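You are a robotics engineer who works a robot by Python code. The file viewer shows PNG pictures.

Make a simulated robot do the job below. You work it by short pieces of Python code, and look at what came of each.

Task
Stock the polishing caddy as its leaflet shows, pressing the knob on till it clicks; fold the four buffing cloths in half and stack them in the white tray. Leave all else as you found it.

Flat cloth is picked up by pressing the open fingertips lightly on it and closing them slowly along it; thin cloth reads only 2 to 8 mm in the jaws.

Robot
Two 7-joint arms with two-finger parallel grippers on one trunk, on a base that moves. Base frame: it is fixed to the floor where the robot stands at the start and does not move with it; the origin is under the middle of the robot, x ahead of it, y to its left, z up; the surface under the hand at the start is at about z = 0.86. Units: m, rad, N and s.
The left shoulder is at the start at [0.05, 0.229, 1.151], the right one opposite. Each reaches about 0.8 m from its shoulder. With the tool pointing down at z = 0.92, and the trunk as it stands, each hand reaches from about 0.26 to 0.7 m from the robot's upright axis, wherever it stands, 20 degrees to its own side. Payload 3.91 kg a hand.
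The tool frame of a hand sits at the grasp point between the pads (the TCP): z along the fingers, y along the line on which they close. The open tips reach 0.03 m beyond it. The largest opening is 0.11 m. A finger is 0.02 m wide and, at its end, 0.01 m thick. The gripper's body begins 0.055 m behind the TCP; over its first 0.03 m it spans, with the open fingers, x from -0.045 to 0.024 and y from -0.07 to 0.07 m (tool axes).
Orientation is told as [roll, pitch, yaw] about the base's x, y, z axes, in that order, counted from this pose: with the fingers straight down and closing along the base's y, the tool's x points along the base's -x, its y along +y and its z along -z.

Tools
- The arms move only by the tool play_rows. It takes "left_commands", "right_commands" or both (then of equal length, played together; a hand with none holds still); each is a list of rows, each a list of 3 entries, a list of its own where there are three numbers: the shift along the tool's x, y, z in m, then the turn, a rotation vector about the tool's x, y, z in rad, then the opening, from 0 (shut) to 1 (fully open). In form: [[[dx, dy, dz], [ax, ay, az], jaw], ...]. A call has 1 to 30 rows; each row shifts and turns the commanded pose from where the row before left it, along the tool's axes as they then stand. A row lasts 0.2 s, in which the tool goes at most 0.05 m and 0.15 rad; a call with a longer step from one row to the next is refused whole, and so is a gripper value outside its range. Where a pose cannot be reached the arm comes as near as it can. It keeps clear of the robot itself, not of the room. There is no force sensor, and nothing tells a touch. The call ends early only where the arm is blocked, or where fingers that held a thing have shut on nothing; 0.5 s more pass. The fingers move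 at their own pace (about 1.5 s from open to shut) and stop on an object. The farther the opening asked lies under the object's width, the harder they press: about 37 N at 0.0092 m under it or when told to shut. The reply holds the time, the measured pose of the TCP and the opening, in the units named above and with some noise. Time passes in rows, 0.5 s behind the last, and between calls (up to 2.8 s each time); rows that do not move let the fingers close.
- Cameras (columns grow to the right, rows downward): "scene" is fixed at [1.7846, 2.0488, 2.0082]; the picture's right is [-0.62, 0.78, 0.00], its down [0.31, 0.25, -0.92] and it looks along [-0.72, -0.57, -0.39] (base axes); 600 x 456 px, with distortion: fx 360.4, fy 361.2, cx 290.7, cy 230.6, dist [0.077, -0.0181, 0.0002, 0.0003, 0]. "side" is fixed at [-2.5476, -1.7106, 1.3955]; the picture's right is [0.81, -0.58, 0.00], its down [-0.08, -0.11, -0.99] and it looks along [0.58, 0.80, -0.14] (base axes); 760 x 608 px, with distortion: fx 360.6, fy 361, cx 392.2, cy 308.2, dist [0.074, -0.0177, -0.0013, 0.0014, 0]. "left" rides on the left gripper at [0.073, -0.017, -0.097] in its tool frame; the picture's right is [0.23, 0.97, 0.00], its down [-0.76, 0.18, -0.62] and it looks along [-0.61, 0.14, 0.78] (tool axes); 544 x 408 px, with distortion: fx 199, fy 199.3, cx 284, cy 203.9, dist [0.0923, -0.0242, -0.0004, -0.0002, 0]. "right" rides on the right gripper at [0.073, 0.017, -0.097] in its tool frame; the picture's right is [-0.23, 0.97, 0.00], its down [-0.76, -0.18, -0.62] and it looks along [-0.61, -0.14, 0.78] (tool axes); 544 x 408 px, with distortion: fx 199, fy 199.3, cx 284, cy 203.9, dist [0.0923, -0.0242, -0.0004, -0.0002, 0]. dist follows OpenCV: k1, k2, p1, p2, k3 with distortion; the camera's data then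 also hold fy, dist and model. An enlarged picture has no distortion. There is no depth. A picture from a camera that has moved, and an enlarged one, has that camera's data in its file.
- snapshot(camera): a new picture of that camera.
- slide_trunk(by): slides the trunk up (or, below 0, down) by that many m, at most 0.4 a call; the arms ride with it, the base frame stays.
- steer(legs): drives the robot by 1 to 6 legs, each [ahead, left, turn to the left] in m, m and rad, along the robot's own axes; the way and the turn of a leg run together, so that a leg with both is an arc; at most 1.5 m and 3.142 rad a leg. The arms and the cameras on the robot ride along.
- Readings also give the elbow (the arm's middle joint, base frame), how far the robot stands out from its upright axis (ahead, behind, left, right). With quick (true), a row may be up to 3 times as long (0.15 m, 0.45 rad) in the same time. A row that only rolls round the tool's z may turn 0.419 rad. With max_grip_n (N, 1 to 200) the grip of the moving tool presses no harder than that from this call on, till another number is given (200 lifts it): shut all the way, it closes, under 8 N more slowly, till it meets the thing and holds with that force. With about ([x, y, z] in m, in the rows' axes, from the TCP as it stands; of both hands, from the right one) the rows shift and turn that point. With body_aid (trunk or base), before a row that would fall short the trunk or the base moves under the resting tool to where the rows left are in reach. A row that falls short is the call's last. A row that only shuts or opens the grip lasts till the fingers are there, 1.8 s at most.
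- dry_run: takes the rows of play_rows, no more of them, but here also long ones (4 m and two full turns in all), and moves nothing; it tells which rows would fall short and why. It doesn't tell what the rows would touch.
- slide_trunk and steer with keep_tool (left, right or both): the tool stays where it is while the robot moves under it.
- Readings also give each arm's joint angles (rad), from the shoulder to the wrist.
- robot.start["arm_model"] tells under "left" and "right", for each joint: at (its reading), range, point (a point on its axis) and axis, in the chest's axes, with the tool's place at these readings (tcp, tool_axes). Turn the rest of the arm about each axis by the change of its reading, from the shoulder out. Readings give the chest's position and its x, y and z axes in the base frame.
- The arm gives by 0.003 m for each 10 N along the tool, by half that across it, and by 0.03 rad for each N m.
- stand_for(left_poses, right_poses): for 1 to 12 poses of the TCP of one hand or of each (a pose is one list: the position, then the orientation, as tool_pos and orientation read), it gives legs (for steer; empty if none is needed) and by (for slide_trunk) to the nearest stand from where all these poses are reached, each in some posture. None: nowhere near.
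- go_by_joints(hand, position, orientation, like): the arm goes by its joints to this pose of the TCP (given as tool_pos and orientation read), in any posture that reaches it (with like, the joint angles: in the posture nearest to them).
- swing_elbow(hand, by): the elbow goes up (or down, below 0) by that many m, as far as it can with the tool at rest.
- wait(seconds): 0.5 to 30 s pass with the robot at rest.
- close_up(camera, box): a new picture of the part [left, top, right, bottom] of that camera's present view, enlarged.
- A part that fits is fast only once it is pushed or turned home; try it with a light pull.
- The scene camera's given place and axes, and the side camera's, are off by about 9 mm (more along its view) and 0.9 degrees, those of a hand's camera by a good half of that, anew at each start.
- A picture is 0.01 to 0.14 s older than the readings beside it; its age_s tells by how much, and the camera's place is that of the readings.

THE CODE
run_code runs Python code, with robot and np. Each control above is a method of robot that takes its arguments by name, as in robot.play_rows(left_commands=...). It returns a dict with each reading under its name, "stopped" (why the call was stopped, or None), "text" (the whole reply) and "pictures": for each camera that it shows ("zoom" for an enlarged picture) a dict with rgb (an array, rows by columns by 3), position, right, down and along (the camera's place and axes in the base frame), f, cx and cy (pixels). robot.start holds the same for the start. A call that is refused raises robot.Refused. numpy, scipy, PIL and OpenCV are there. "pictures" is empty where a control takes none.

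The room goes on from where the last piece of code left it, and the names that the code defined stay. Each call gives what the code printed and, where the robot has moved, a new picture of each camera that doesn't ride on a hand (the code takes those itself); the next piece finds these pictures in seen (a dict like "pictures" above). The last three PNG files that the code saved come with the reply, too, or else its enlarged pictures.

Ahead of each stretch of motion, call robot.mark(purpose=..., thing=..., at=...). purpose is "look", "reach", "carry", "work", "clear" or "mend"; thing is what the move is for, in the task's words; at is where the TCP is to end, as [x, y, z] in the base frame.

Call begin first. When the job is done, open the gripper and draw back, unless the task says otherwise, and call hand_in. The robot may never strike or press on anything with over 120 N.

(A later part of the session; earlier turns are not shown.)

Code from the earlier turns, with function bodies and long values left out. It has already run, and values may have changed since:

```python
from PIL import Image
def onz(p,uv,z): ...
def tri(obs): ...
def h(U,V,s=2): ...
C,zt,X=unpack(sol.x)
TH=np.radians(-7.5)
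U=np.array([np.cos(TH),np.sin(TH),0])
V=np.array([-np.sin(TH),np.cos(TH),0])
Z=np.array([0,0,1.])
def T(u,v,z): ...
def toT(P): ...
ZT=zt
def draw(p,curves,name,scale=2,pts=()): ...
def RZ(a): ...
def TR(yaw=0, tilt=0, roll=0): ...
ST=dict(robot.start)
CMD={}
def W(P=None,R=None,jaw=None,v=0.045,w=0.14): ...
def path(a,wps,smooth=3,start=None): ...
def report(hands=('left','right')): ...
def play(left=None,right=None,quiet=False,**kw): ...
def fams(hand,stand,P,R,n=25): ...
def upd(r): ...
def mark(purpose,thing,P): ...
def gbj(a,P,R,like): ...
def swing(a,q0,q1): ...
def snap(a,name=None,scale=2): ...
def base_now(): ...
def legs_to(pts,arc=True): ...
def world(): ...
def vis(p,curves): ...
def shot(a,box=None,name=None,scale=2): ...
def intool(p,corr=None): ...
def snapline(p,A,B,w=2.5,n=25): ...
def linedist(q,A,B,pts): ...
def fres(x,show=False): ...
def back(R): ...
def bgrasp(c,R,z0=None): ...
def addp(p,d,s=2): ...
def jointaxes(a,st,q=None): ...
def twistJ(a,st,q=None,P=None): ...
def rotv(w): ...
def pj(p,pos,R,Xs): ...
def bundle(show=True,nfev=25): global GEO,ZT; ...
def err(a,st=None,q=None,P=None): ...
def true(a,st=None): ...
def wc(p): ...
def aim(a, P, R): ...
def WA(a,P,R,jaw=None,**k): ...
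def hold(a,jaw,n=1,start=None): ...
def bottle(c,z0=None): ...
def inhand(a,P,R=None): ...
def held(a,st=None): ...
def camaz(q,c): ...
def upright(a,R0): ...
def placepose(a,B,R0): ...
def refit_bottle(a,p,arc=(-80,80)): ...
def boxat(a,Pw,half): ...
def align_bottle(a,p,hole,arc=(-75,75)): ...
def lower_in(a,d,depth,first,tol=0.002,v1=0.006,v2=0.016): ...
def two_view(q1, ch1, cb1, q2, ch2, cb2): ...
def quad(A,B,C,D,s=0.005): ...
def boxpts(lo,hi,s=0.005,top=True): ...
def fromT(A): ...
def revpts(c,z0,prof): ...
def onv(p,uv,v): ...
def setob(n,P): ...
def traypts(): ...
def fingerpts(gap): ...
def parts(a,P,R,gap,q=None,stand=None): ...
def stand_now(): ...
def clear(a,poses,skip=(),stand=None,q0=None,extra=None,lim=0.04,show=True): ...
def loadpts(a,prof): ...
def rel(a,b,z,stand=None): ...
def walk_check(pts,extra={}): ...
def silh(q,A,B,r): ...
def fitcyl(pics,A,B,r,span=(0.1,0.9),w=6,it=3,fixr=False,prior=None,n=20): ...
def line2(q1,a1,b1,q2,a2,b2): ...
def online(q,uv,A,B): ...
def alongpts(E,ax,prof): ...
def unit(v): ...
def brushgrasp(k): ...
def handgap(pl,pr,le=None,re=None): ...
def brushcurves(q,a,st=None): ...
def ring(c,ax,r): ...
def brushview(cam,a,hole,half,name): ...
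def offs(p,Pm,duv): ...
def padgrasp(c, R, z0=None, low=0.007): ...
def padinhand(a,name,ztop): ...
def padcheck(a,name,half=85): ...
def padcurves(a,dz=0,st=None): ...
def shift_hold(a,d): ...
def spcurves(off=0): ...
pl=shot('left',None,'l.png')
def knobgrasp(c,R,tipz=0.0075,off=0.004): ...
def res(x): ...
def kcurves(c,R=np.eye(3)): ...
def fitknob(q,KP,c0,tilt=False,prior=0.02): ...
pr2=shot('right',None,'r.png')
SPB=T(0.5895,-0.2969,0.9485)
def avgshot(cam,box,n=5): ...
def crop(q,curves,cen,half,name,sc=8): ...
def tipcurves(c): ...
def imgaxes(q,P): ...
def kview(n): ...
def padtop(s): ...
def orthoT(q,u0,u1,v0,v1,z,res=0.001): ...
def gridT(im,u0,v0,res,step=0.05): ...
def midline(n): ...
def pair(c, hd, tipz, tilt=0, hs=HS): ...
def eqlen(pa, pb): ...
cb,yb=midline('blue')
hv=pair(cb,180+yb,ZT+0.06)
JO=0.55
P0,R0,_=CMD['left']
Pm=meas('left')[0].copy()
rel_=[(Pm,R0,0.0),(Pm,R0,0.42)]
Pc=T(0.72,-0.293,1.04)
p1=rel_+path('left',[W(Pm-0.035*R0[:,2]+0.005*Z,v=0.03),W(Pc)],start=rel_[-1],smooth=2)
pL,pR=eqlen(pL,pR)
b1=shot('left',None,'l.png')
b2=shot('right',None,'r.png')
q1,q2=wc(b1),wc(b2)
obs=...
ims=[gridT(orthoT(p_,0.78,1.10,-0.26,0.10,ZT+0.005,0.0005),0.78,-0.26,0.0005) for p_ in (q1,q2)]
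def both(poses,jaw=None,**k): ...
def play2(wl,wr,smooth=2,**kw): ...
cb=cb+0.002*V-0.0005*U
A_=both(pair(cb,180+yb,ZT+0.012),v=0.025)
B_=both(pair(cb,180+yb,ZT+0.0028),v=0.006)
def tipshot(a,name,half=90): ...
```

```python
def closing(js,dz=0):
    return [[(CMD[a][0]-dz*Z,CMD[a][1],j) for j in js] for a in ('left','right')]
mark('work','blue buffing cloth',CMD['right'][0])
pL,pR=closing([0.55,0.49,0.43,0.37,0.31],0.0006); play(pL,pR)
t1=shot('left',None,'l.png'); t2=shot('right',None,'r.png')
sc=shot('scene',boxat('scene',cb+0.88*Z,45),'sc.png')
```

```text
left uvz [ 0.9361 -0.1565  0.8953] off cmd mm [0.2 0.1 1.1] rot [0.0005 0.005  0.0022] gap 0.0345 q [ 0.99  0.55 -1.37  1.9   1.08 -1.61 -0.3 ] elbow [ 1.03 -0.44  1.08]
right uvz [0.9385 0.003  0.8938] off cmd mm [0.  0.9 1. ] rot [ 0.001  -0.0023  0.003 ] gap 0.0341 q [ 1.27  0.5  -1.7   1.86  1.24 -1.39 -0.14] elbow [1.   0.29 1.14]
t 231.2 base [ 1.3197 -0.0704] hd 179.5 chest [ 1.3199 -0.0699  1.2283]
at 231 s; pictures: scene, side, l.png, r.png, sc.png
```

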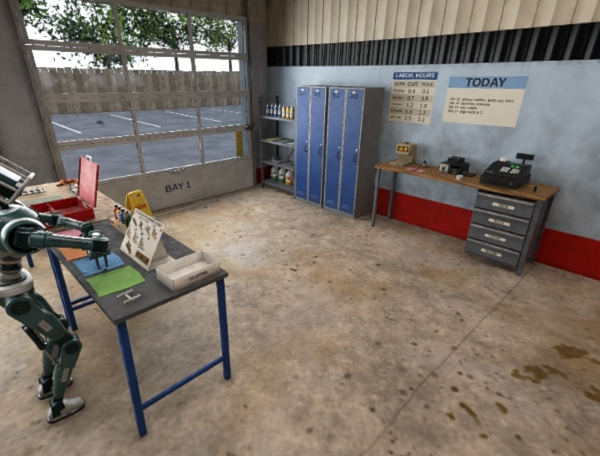

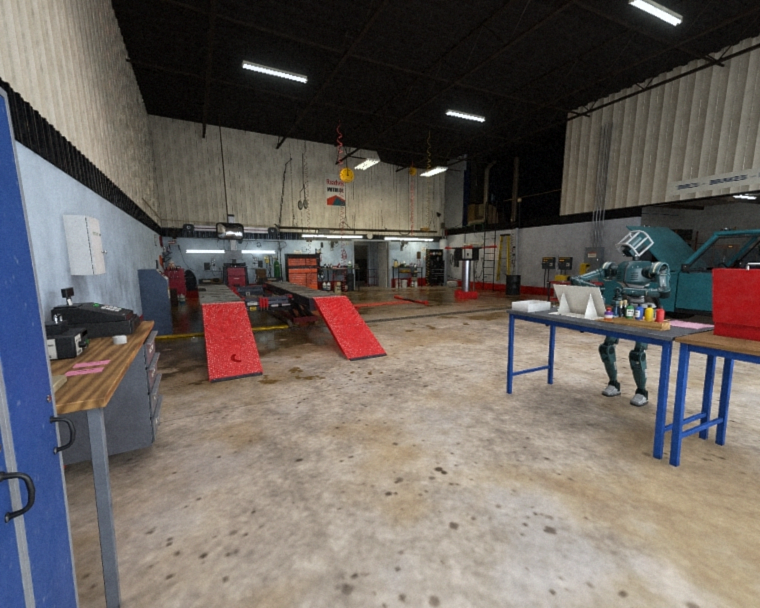

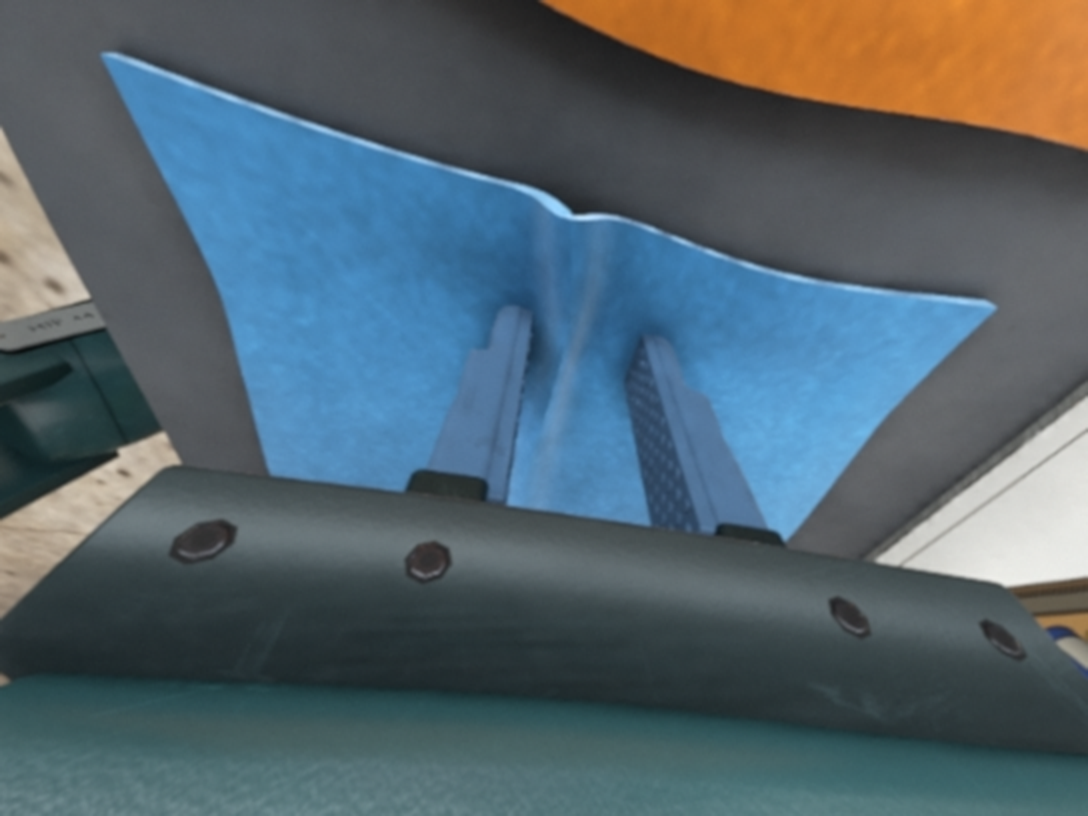

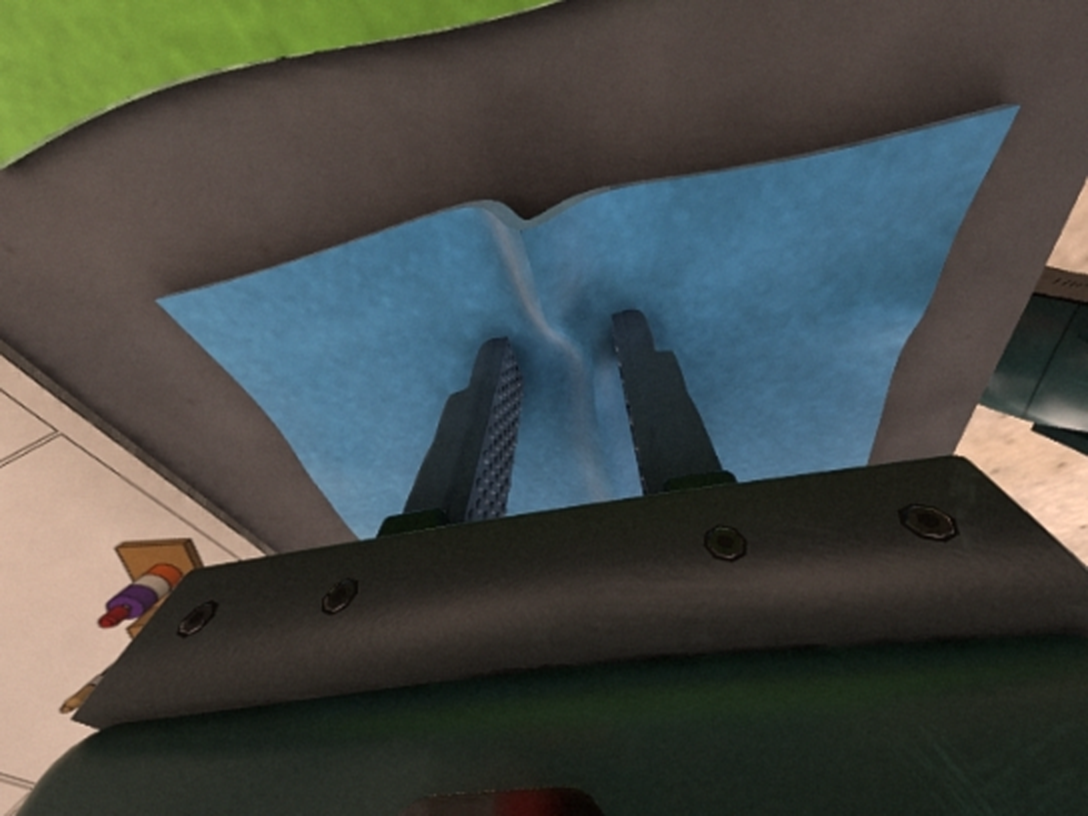

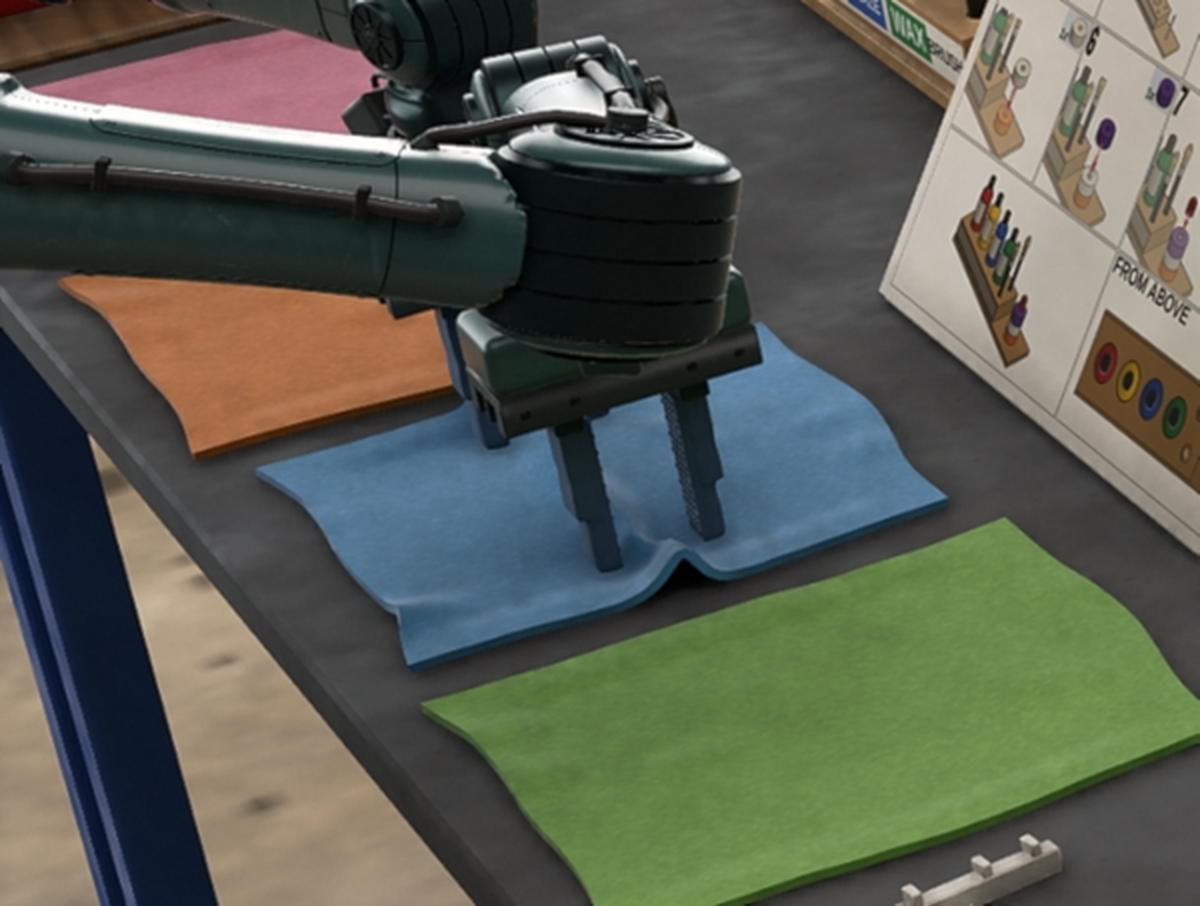

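```python
pL,pR=closing([0.25,0.19,0.13,0.0]); play(pL,pR)
t1=shot('left',None,'l.png'); t2=shot('right',None,'r.png')
sc=shot('scene',boxat('scene',cb+0.88*Z,45),'sc.png')
for a in ('left','right'): print(ST[a+'_finger_gap'])
```

```text
left uvz [ 0.9374 -0.1559  0.8958] off cmd mm [1.4 0.8 1.6] rot [ 0.0024  0.001  -0.0028] gap 0.0076 q [ 0.99  0.55 -1.37  1.9   1.08 -1.61 -0.3 ] elbow [ 1.03 -0.44  1.08]
right uvz [0.9397 0.0027 0.8939] off cmd mm [1.2 0.6 1.1] rot [ 0.001  -0.0013  0.007 ] gap 0.0062 q [ 1.27  0.5  -1.7   1.87  1.24 -1.39 -0.14] elbow [1.   0.29 1.14]
t 237.8 base [ 1.3197 -0.0703] hd 179.5 chest [ 1.3202 -0.0698  1.2283]
0.0076
0.0062
at 238 s; pictures: scene, side, l.png, r.png, sc.png
```

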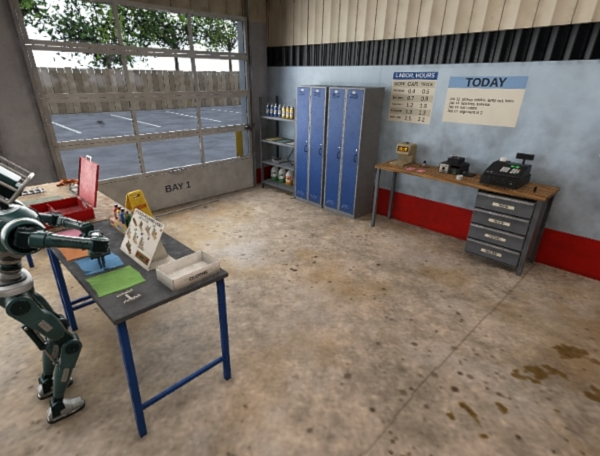

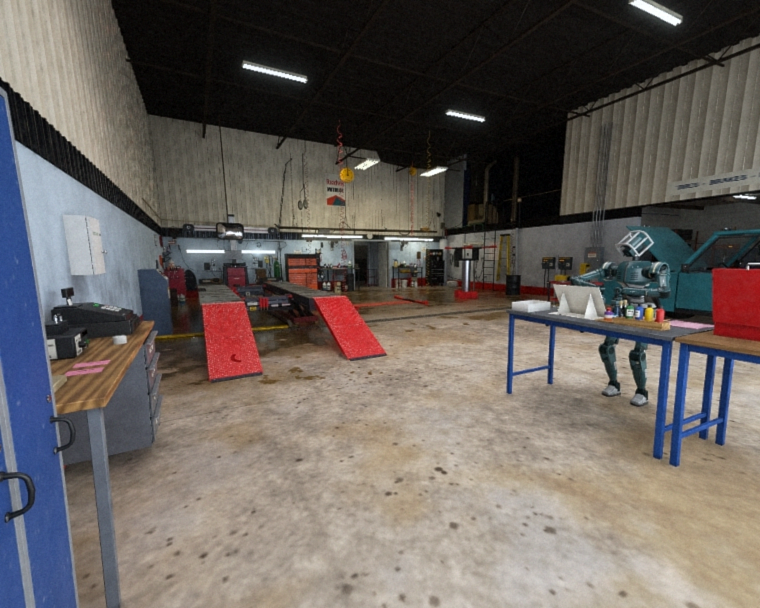

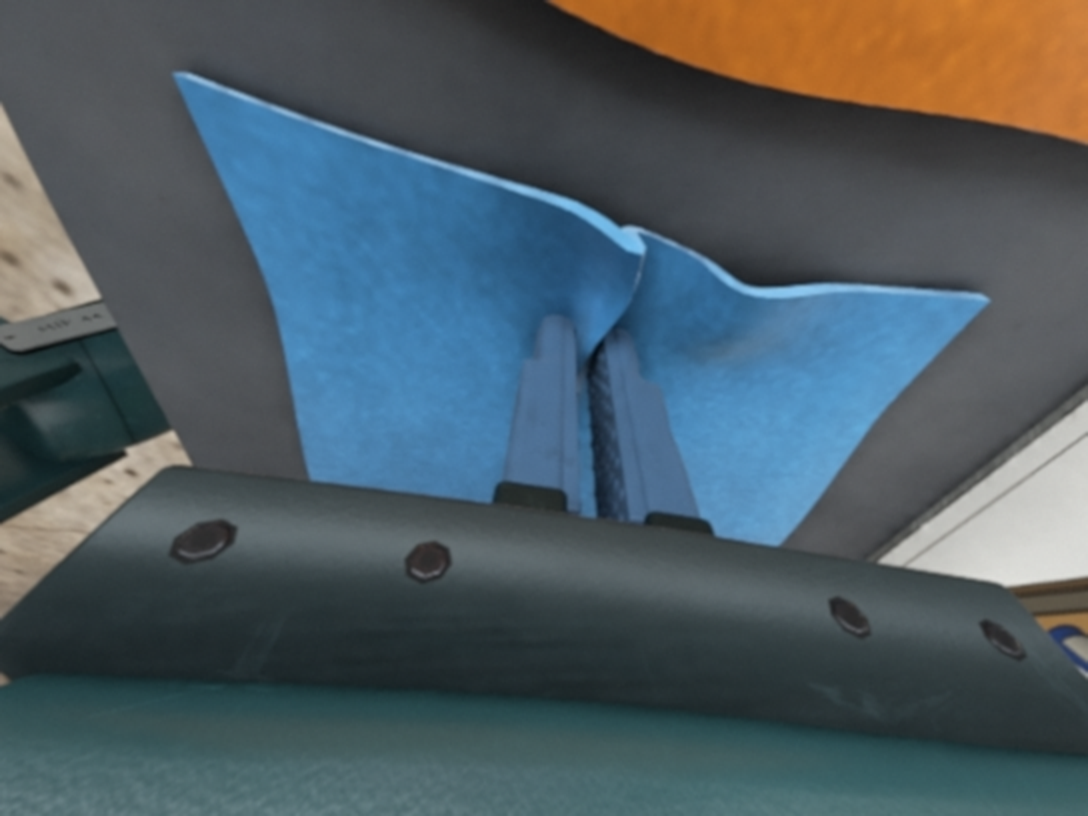

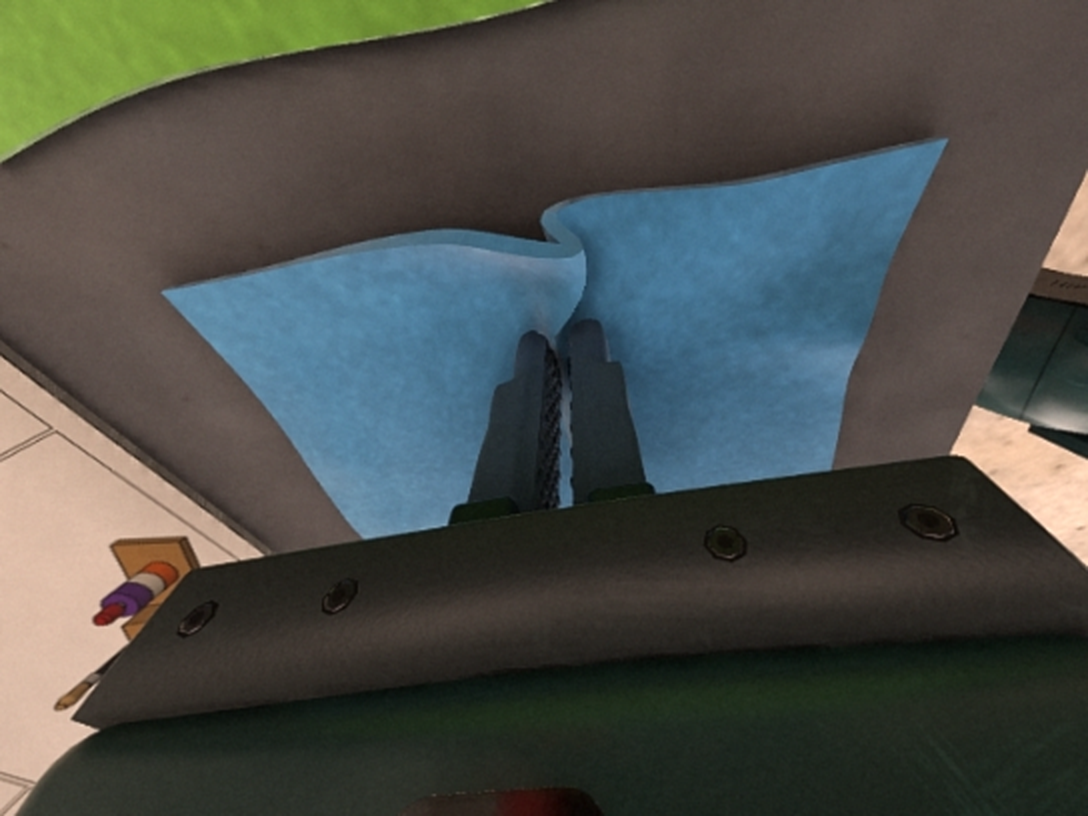

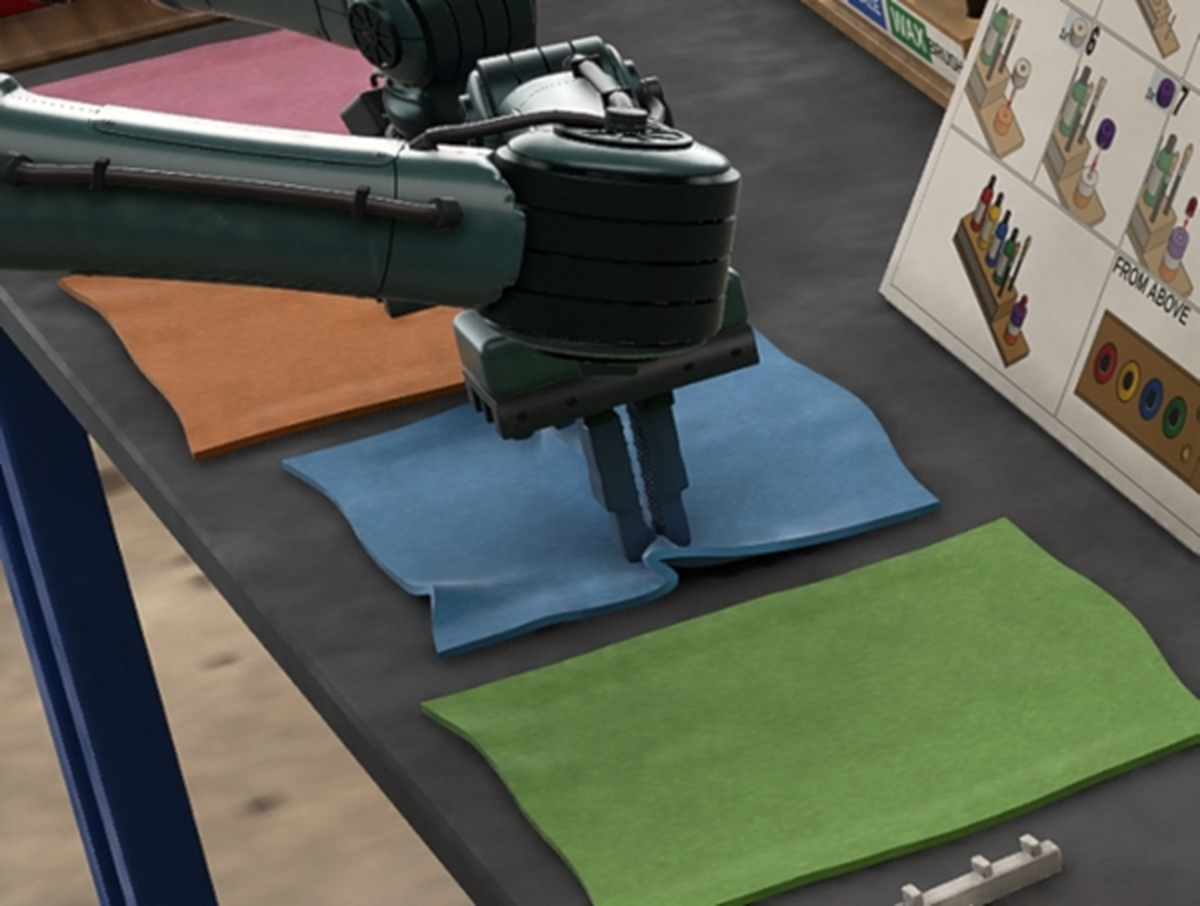

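```python
q1,q2=wc(t1),wc(t2)
for k,(q_,p_) in {'rf':(q1,(174,73)),'rn':(q1,(990,298)),'ln':(q2,(162,292)),'lf':(q2,(948,139))}.items():
    print(k,toT(onz(q_,h(*p_),ZT+0.005)),toT(X['bl_'+k]))
ims=[gridT(orthoT(p_,0.78,1.10,-0.26,0.10,ZT+0.005,0.0005),0.78,-0.26,0.0005) for p_ in (q1,q2)]
Image.fromarray(np.hstack(ims)).save('o.png')
z1=tipshot('left','l.png',45); z2=tipshot('right','r.png',45)
for a in ('left','right'): print(a,toT(true(a)[0]))
```

```text
rf [ 1.0357 -0.2036  0.865 ] [ 1.0607 -0.2075  0.8647]
rn [ 0.8222 -0.1955  0.865 ] [ 0.8101 -0.1994  0.865 ]
ln [0.8276 0.0516 0.865 ] [0.8154 0.0499 0.865 ]
lf [1.0428 0.0377 0.865 ] [1.0666 0.0406 0.865 ]
left [ 0.9354 -0.1563  0.8937]
right [0.9387 0.0034 0.8933]
at 238 s; pictures: o.png, l.png, r.png
```

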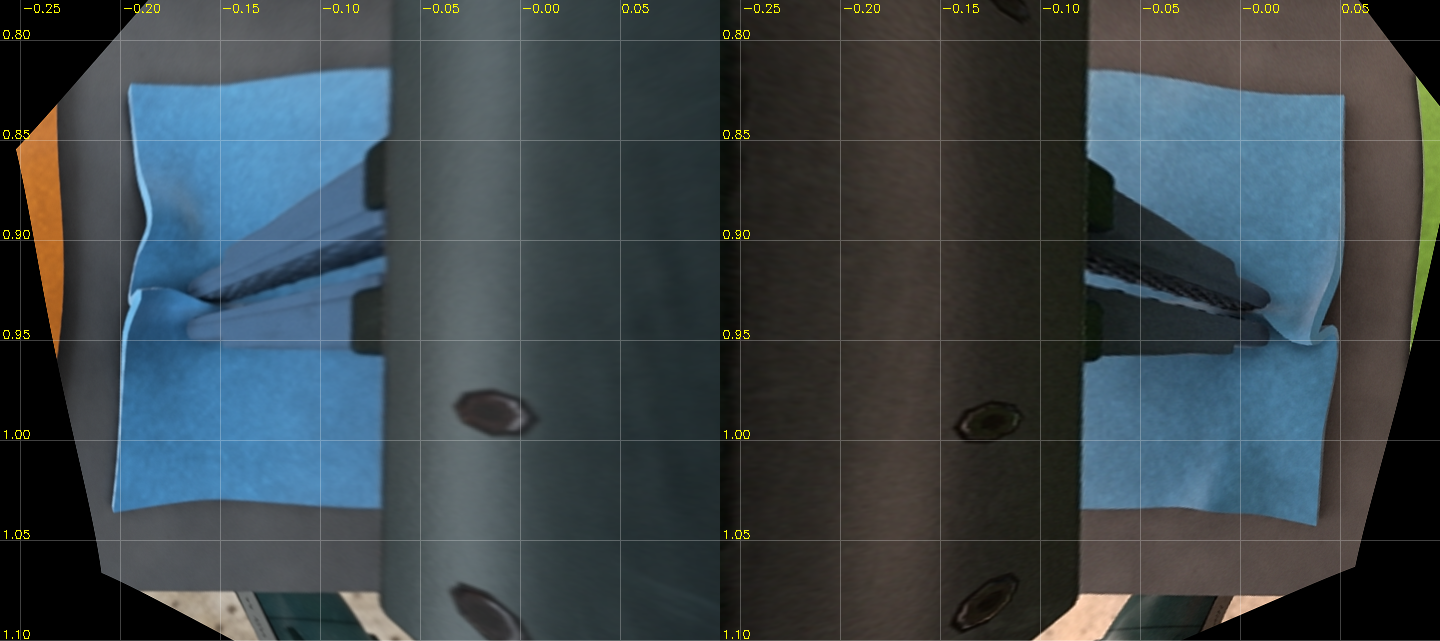

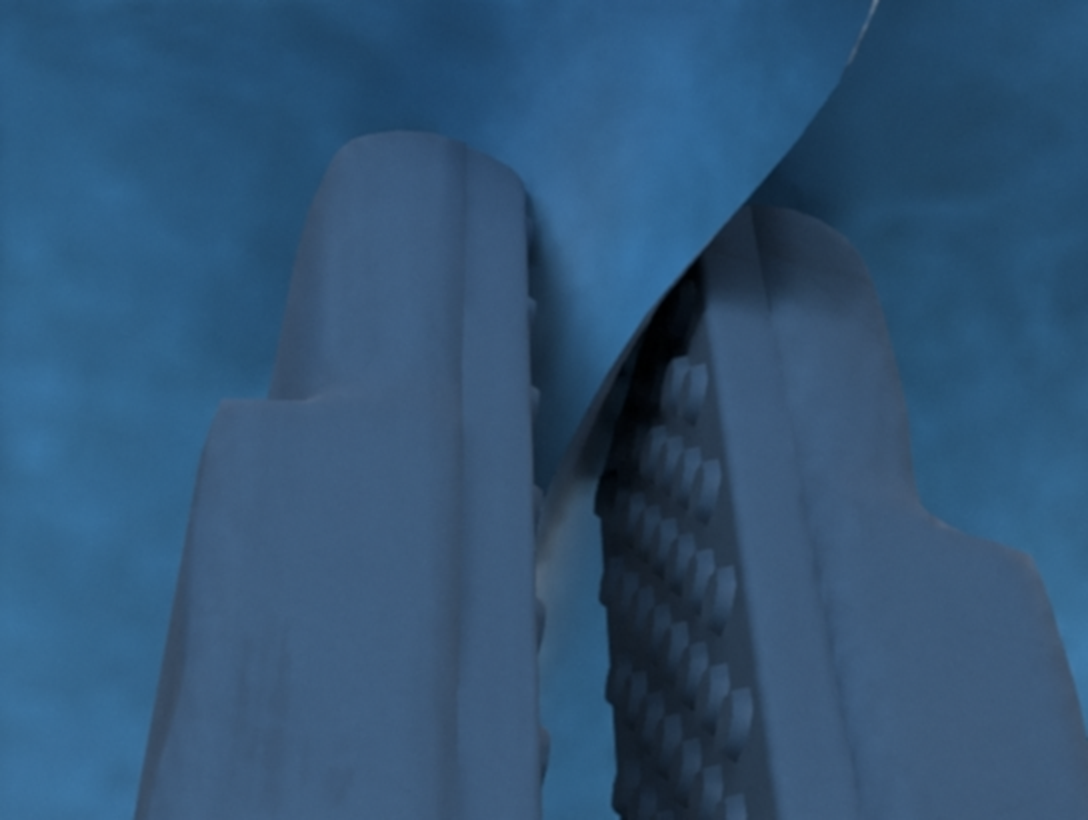

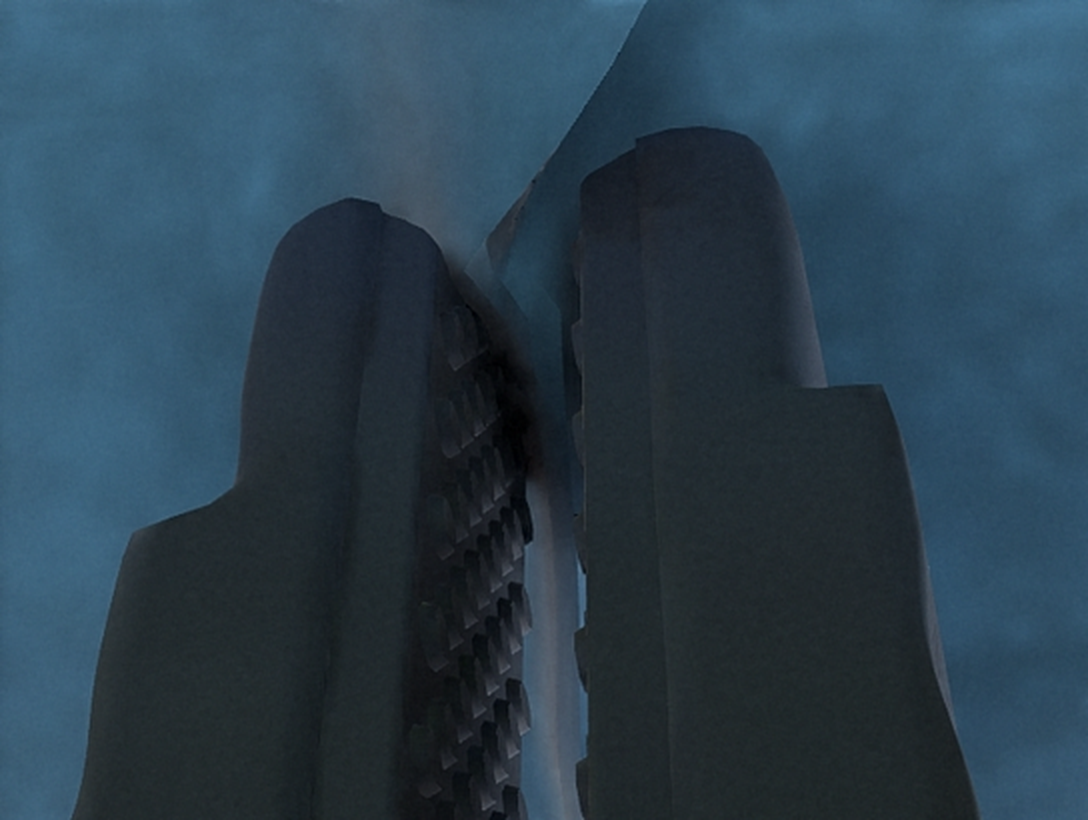

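```python
ZC=1.075
A_=both(pair(cb,180+yb,ZT+0.025),v=0.012); B_=both(pair(cb,180+yb,ZT+0.14),v=0.025); C_=both(pair(cb,180+yb,ZC),v=0.03)
mark('work','blue buffing cloth',pair(cb,180+yb,ZC)['right'][0])
play2([A_[0],B_[0],C_[0]],[A_[1],B_[1],C_[1]])
t1=shot('left',None,'l.png'); t2=shot('right',None,'r.png')
sc=shot('scene',boxat('scene',cb+1.0*Z,45),'sc.png')
```

```text
left uvz [ 0.937  -0.157   1.1056] off cmd mm [ 0.1  0.3 -0.7] rot [-0.0007  0.0008 -0.0014] gap 0.006 q [ 1.6   0.57 -1.37  1.98  1.69 -1.75 -0.16] elbow [ 0.99 -0.45  1.24]
right uvz [0.9381 0.0036 1.1049] off cmd mm [-0.4  0.9 -0.5] rot [-0.0003  0.0019  0.0033] gap 0.0055 q [ 1.64  0.51 -1.42  1.96  1.7  -1.71 -0.1 ] elbow [0.99 0.3  1.25]
t 240.5 base [ 1.3197 -0.0703] hd 179.5 chest [ 1.3191 -0.0698  1.2271]
at 243 s; pictures: scene, side, l.png, r.png, sc.png
```

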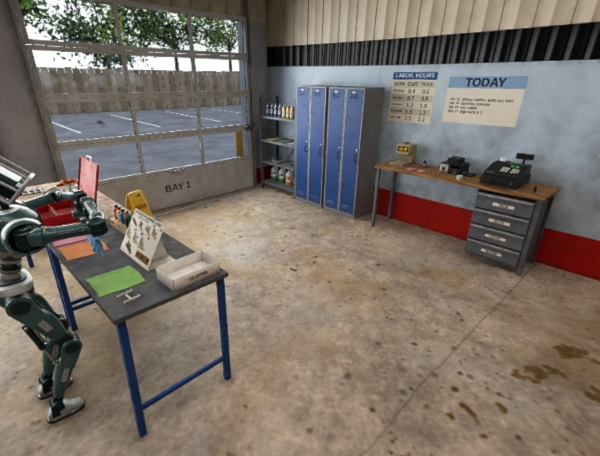

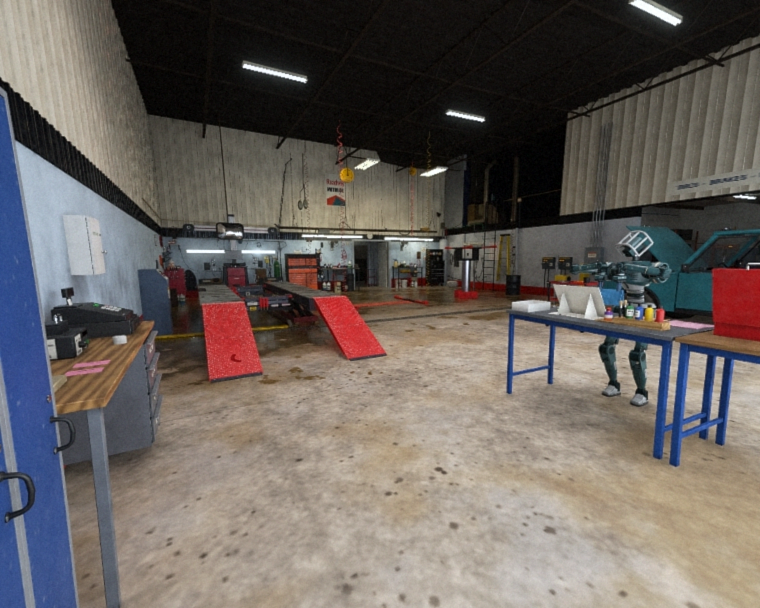

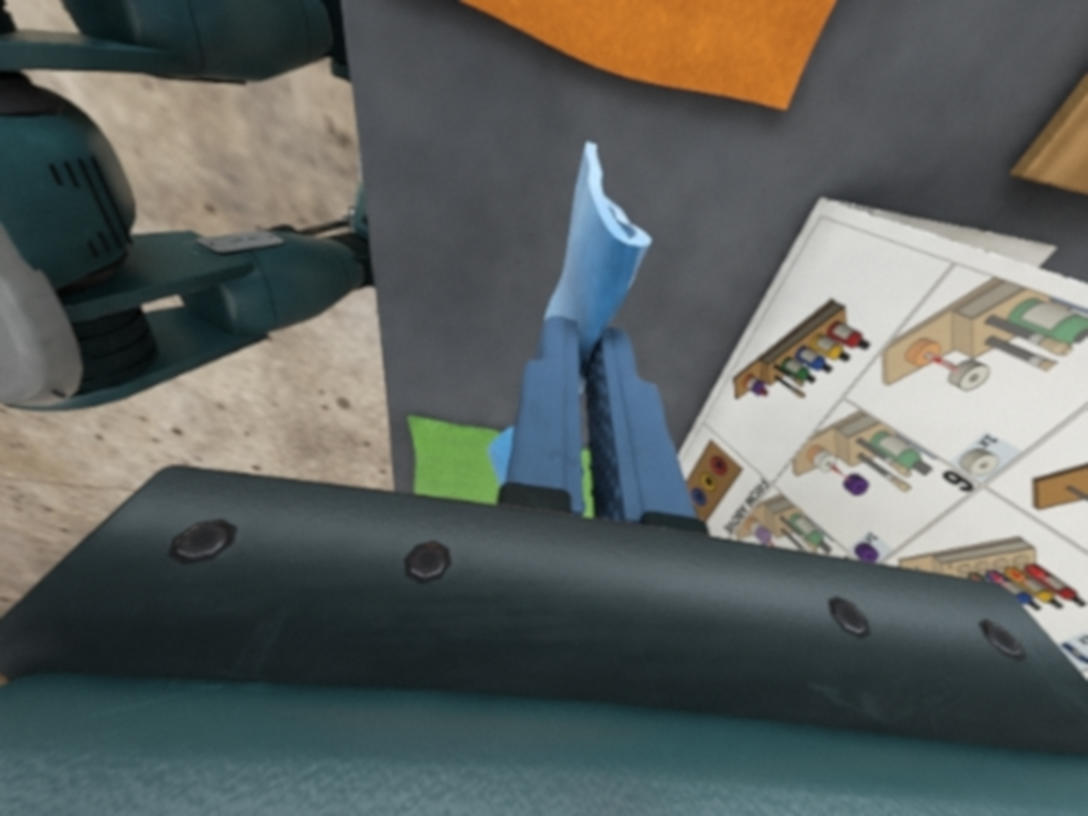

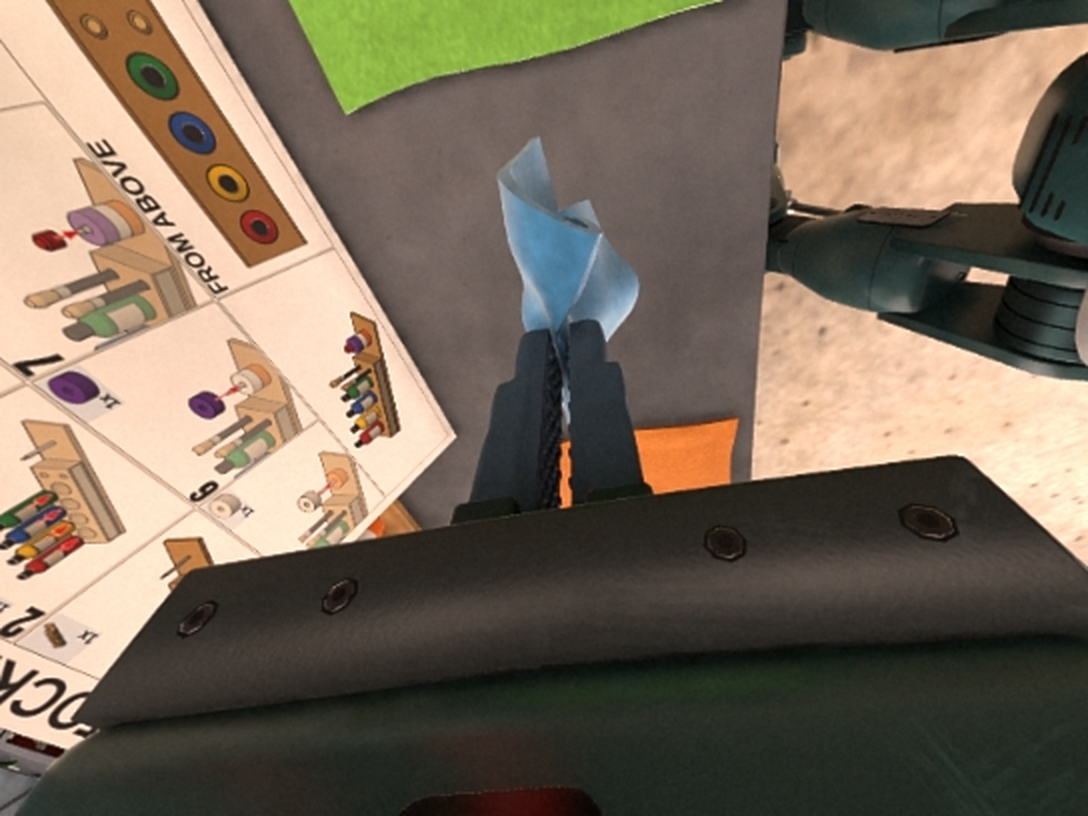

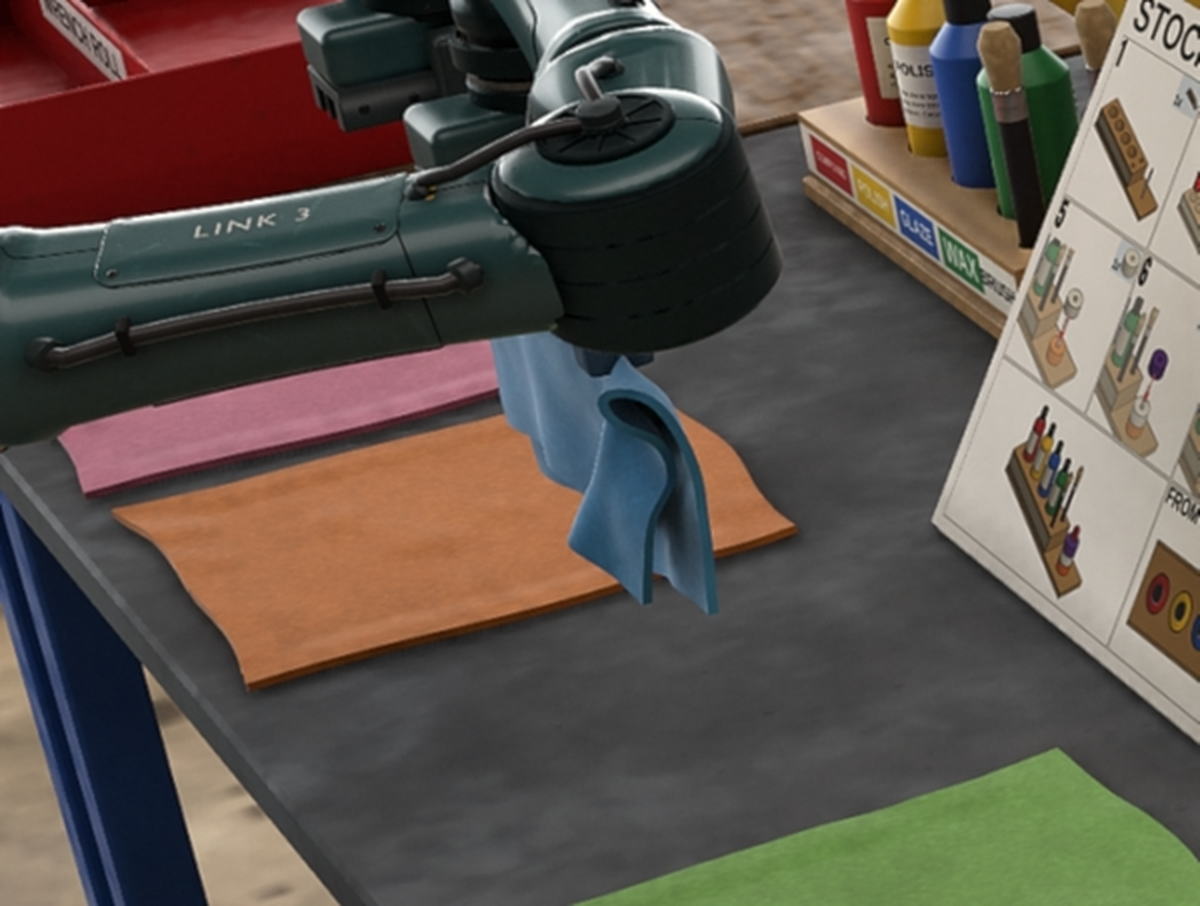

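```python
sd=shot('side',boxat('side',cb+1.02*Z,30))
q=wc(sd)
ef=RZ(TH+np.radians(yb))[:,1]
rect=np.array([cb+s*0.125*ef+z*Z for s,z in ((-1,ZC),(1,ZC),(1,ZC-0.11),(-1,ZC-0.11),(-1,ZC))])
draw(q,[rect],'sd.png')
z1=shot('left',[230,50,360,190],'l.png'); z2=shot('right',[210,50,360,190],'r.png'); report()
```

```text
left uvz [ 0.937  -0.157   1.1056] off cmd mm [ 0.1  0.3 -0.7] rot [-0.0007  0.0008 -0.0014] gap 0.006 q [ 1.6   0.57 -1.37  1.98  1.69 -1.75 -0.16] elbow [ 0.99 -0.45  1.24]
right uvz [0.9381 0.0036 1.1049] off cmd mm [-0.4  0.9 -0.5] rot [-0.0003  0.0019  0.0033] gap 0.0055 q [ 1.64  0.51 -1.42  1.96  1.7  -1.71 -0.1 ] elbow [0.99 0.3  1.25]
t 240.5 base [ 1.3197 -0.0703] hd 179.5 chest [ 1.3191 -0.0698  1.2271]
at 243 s; pictures: sd.png, l.png, r.png
```

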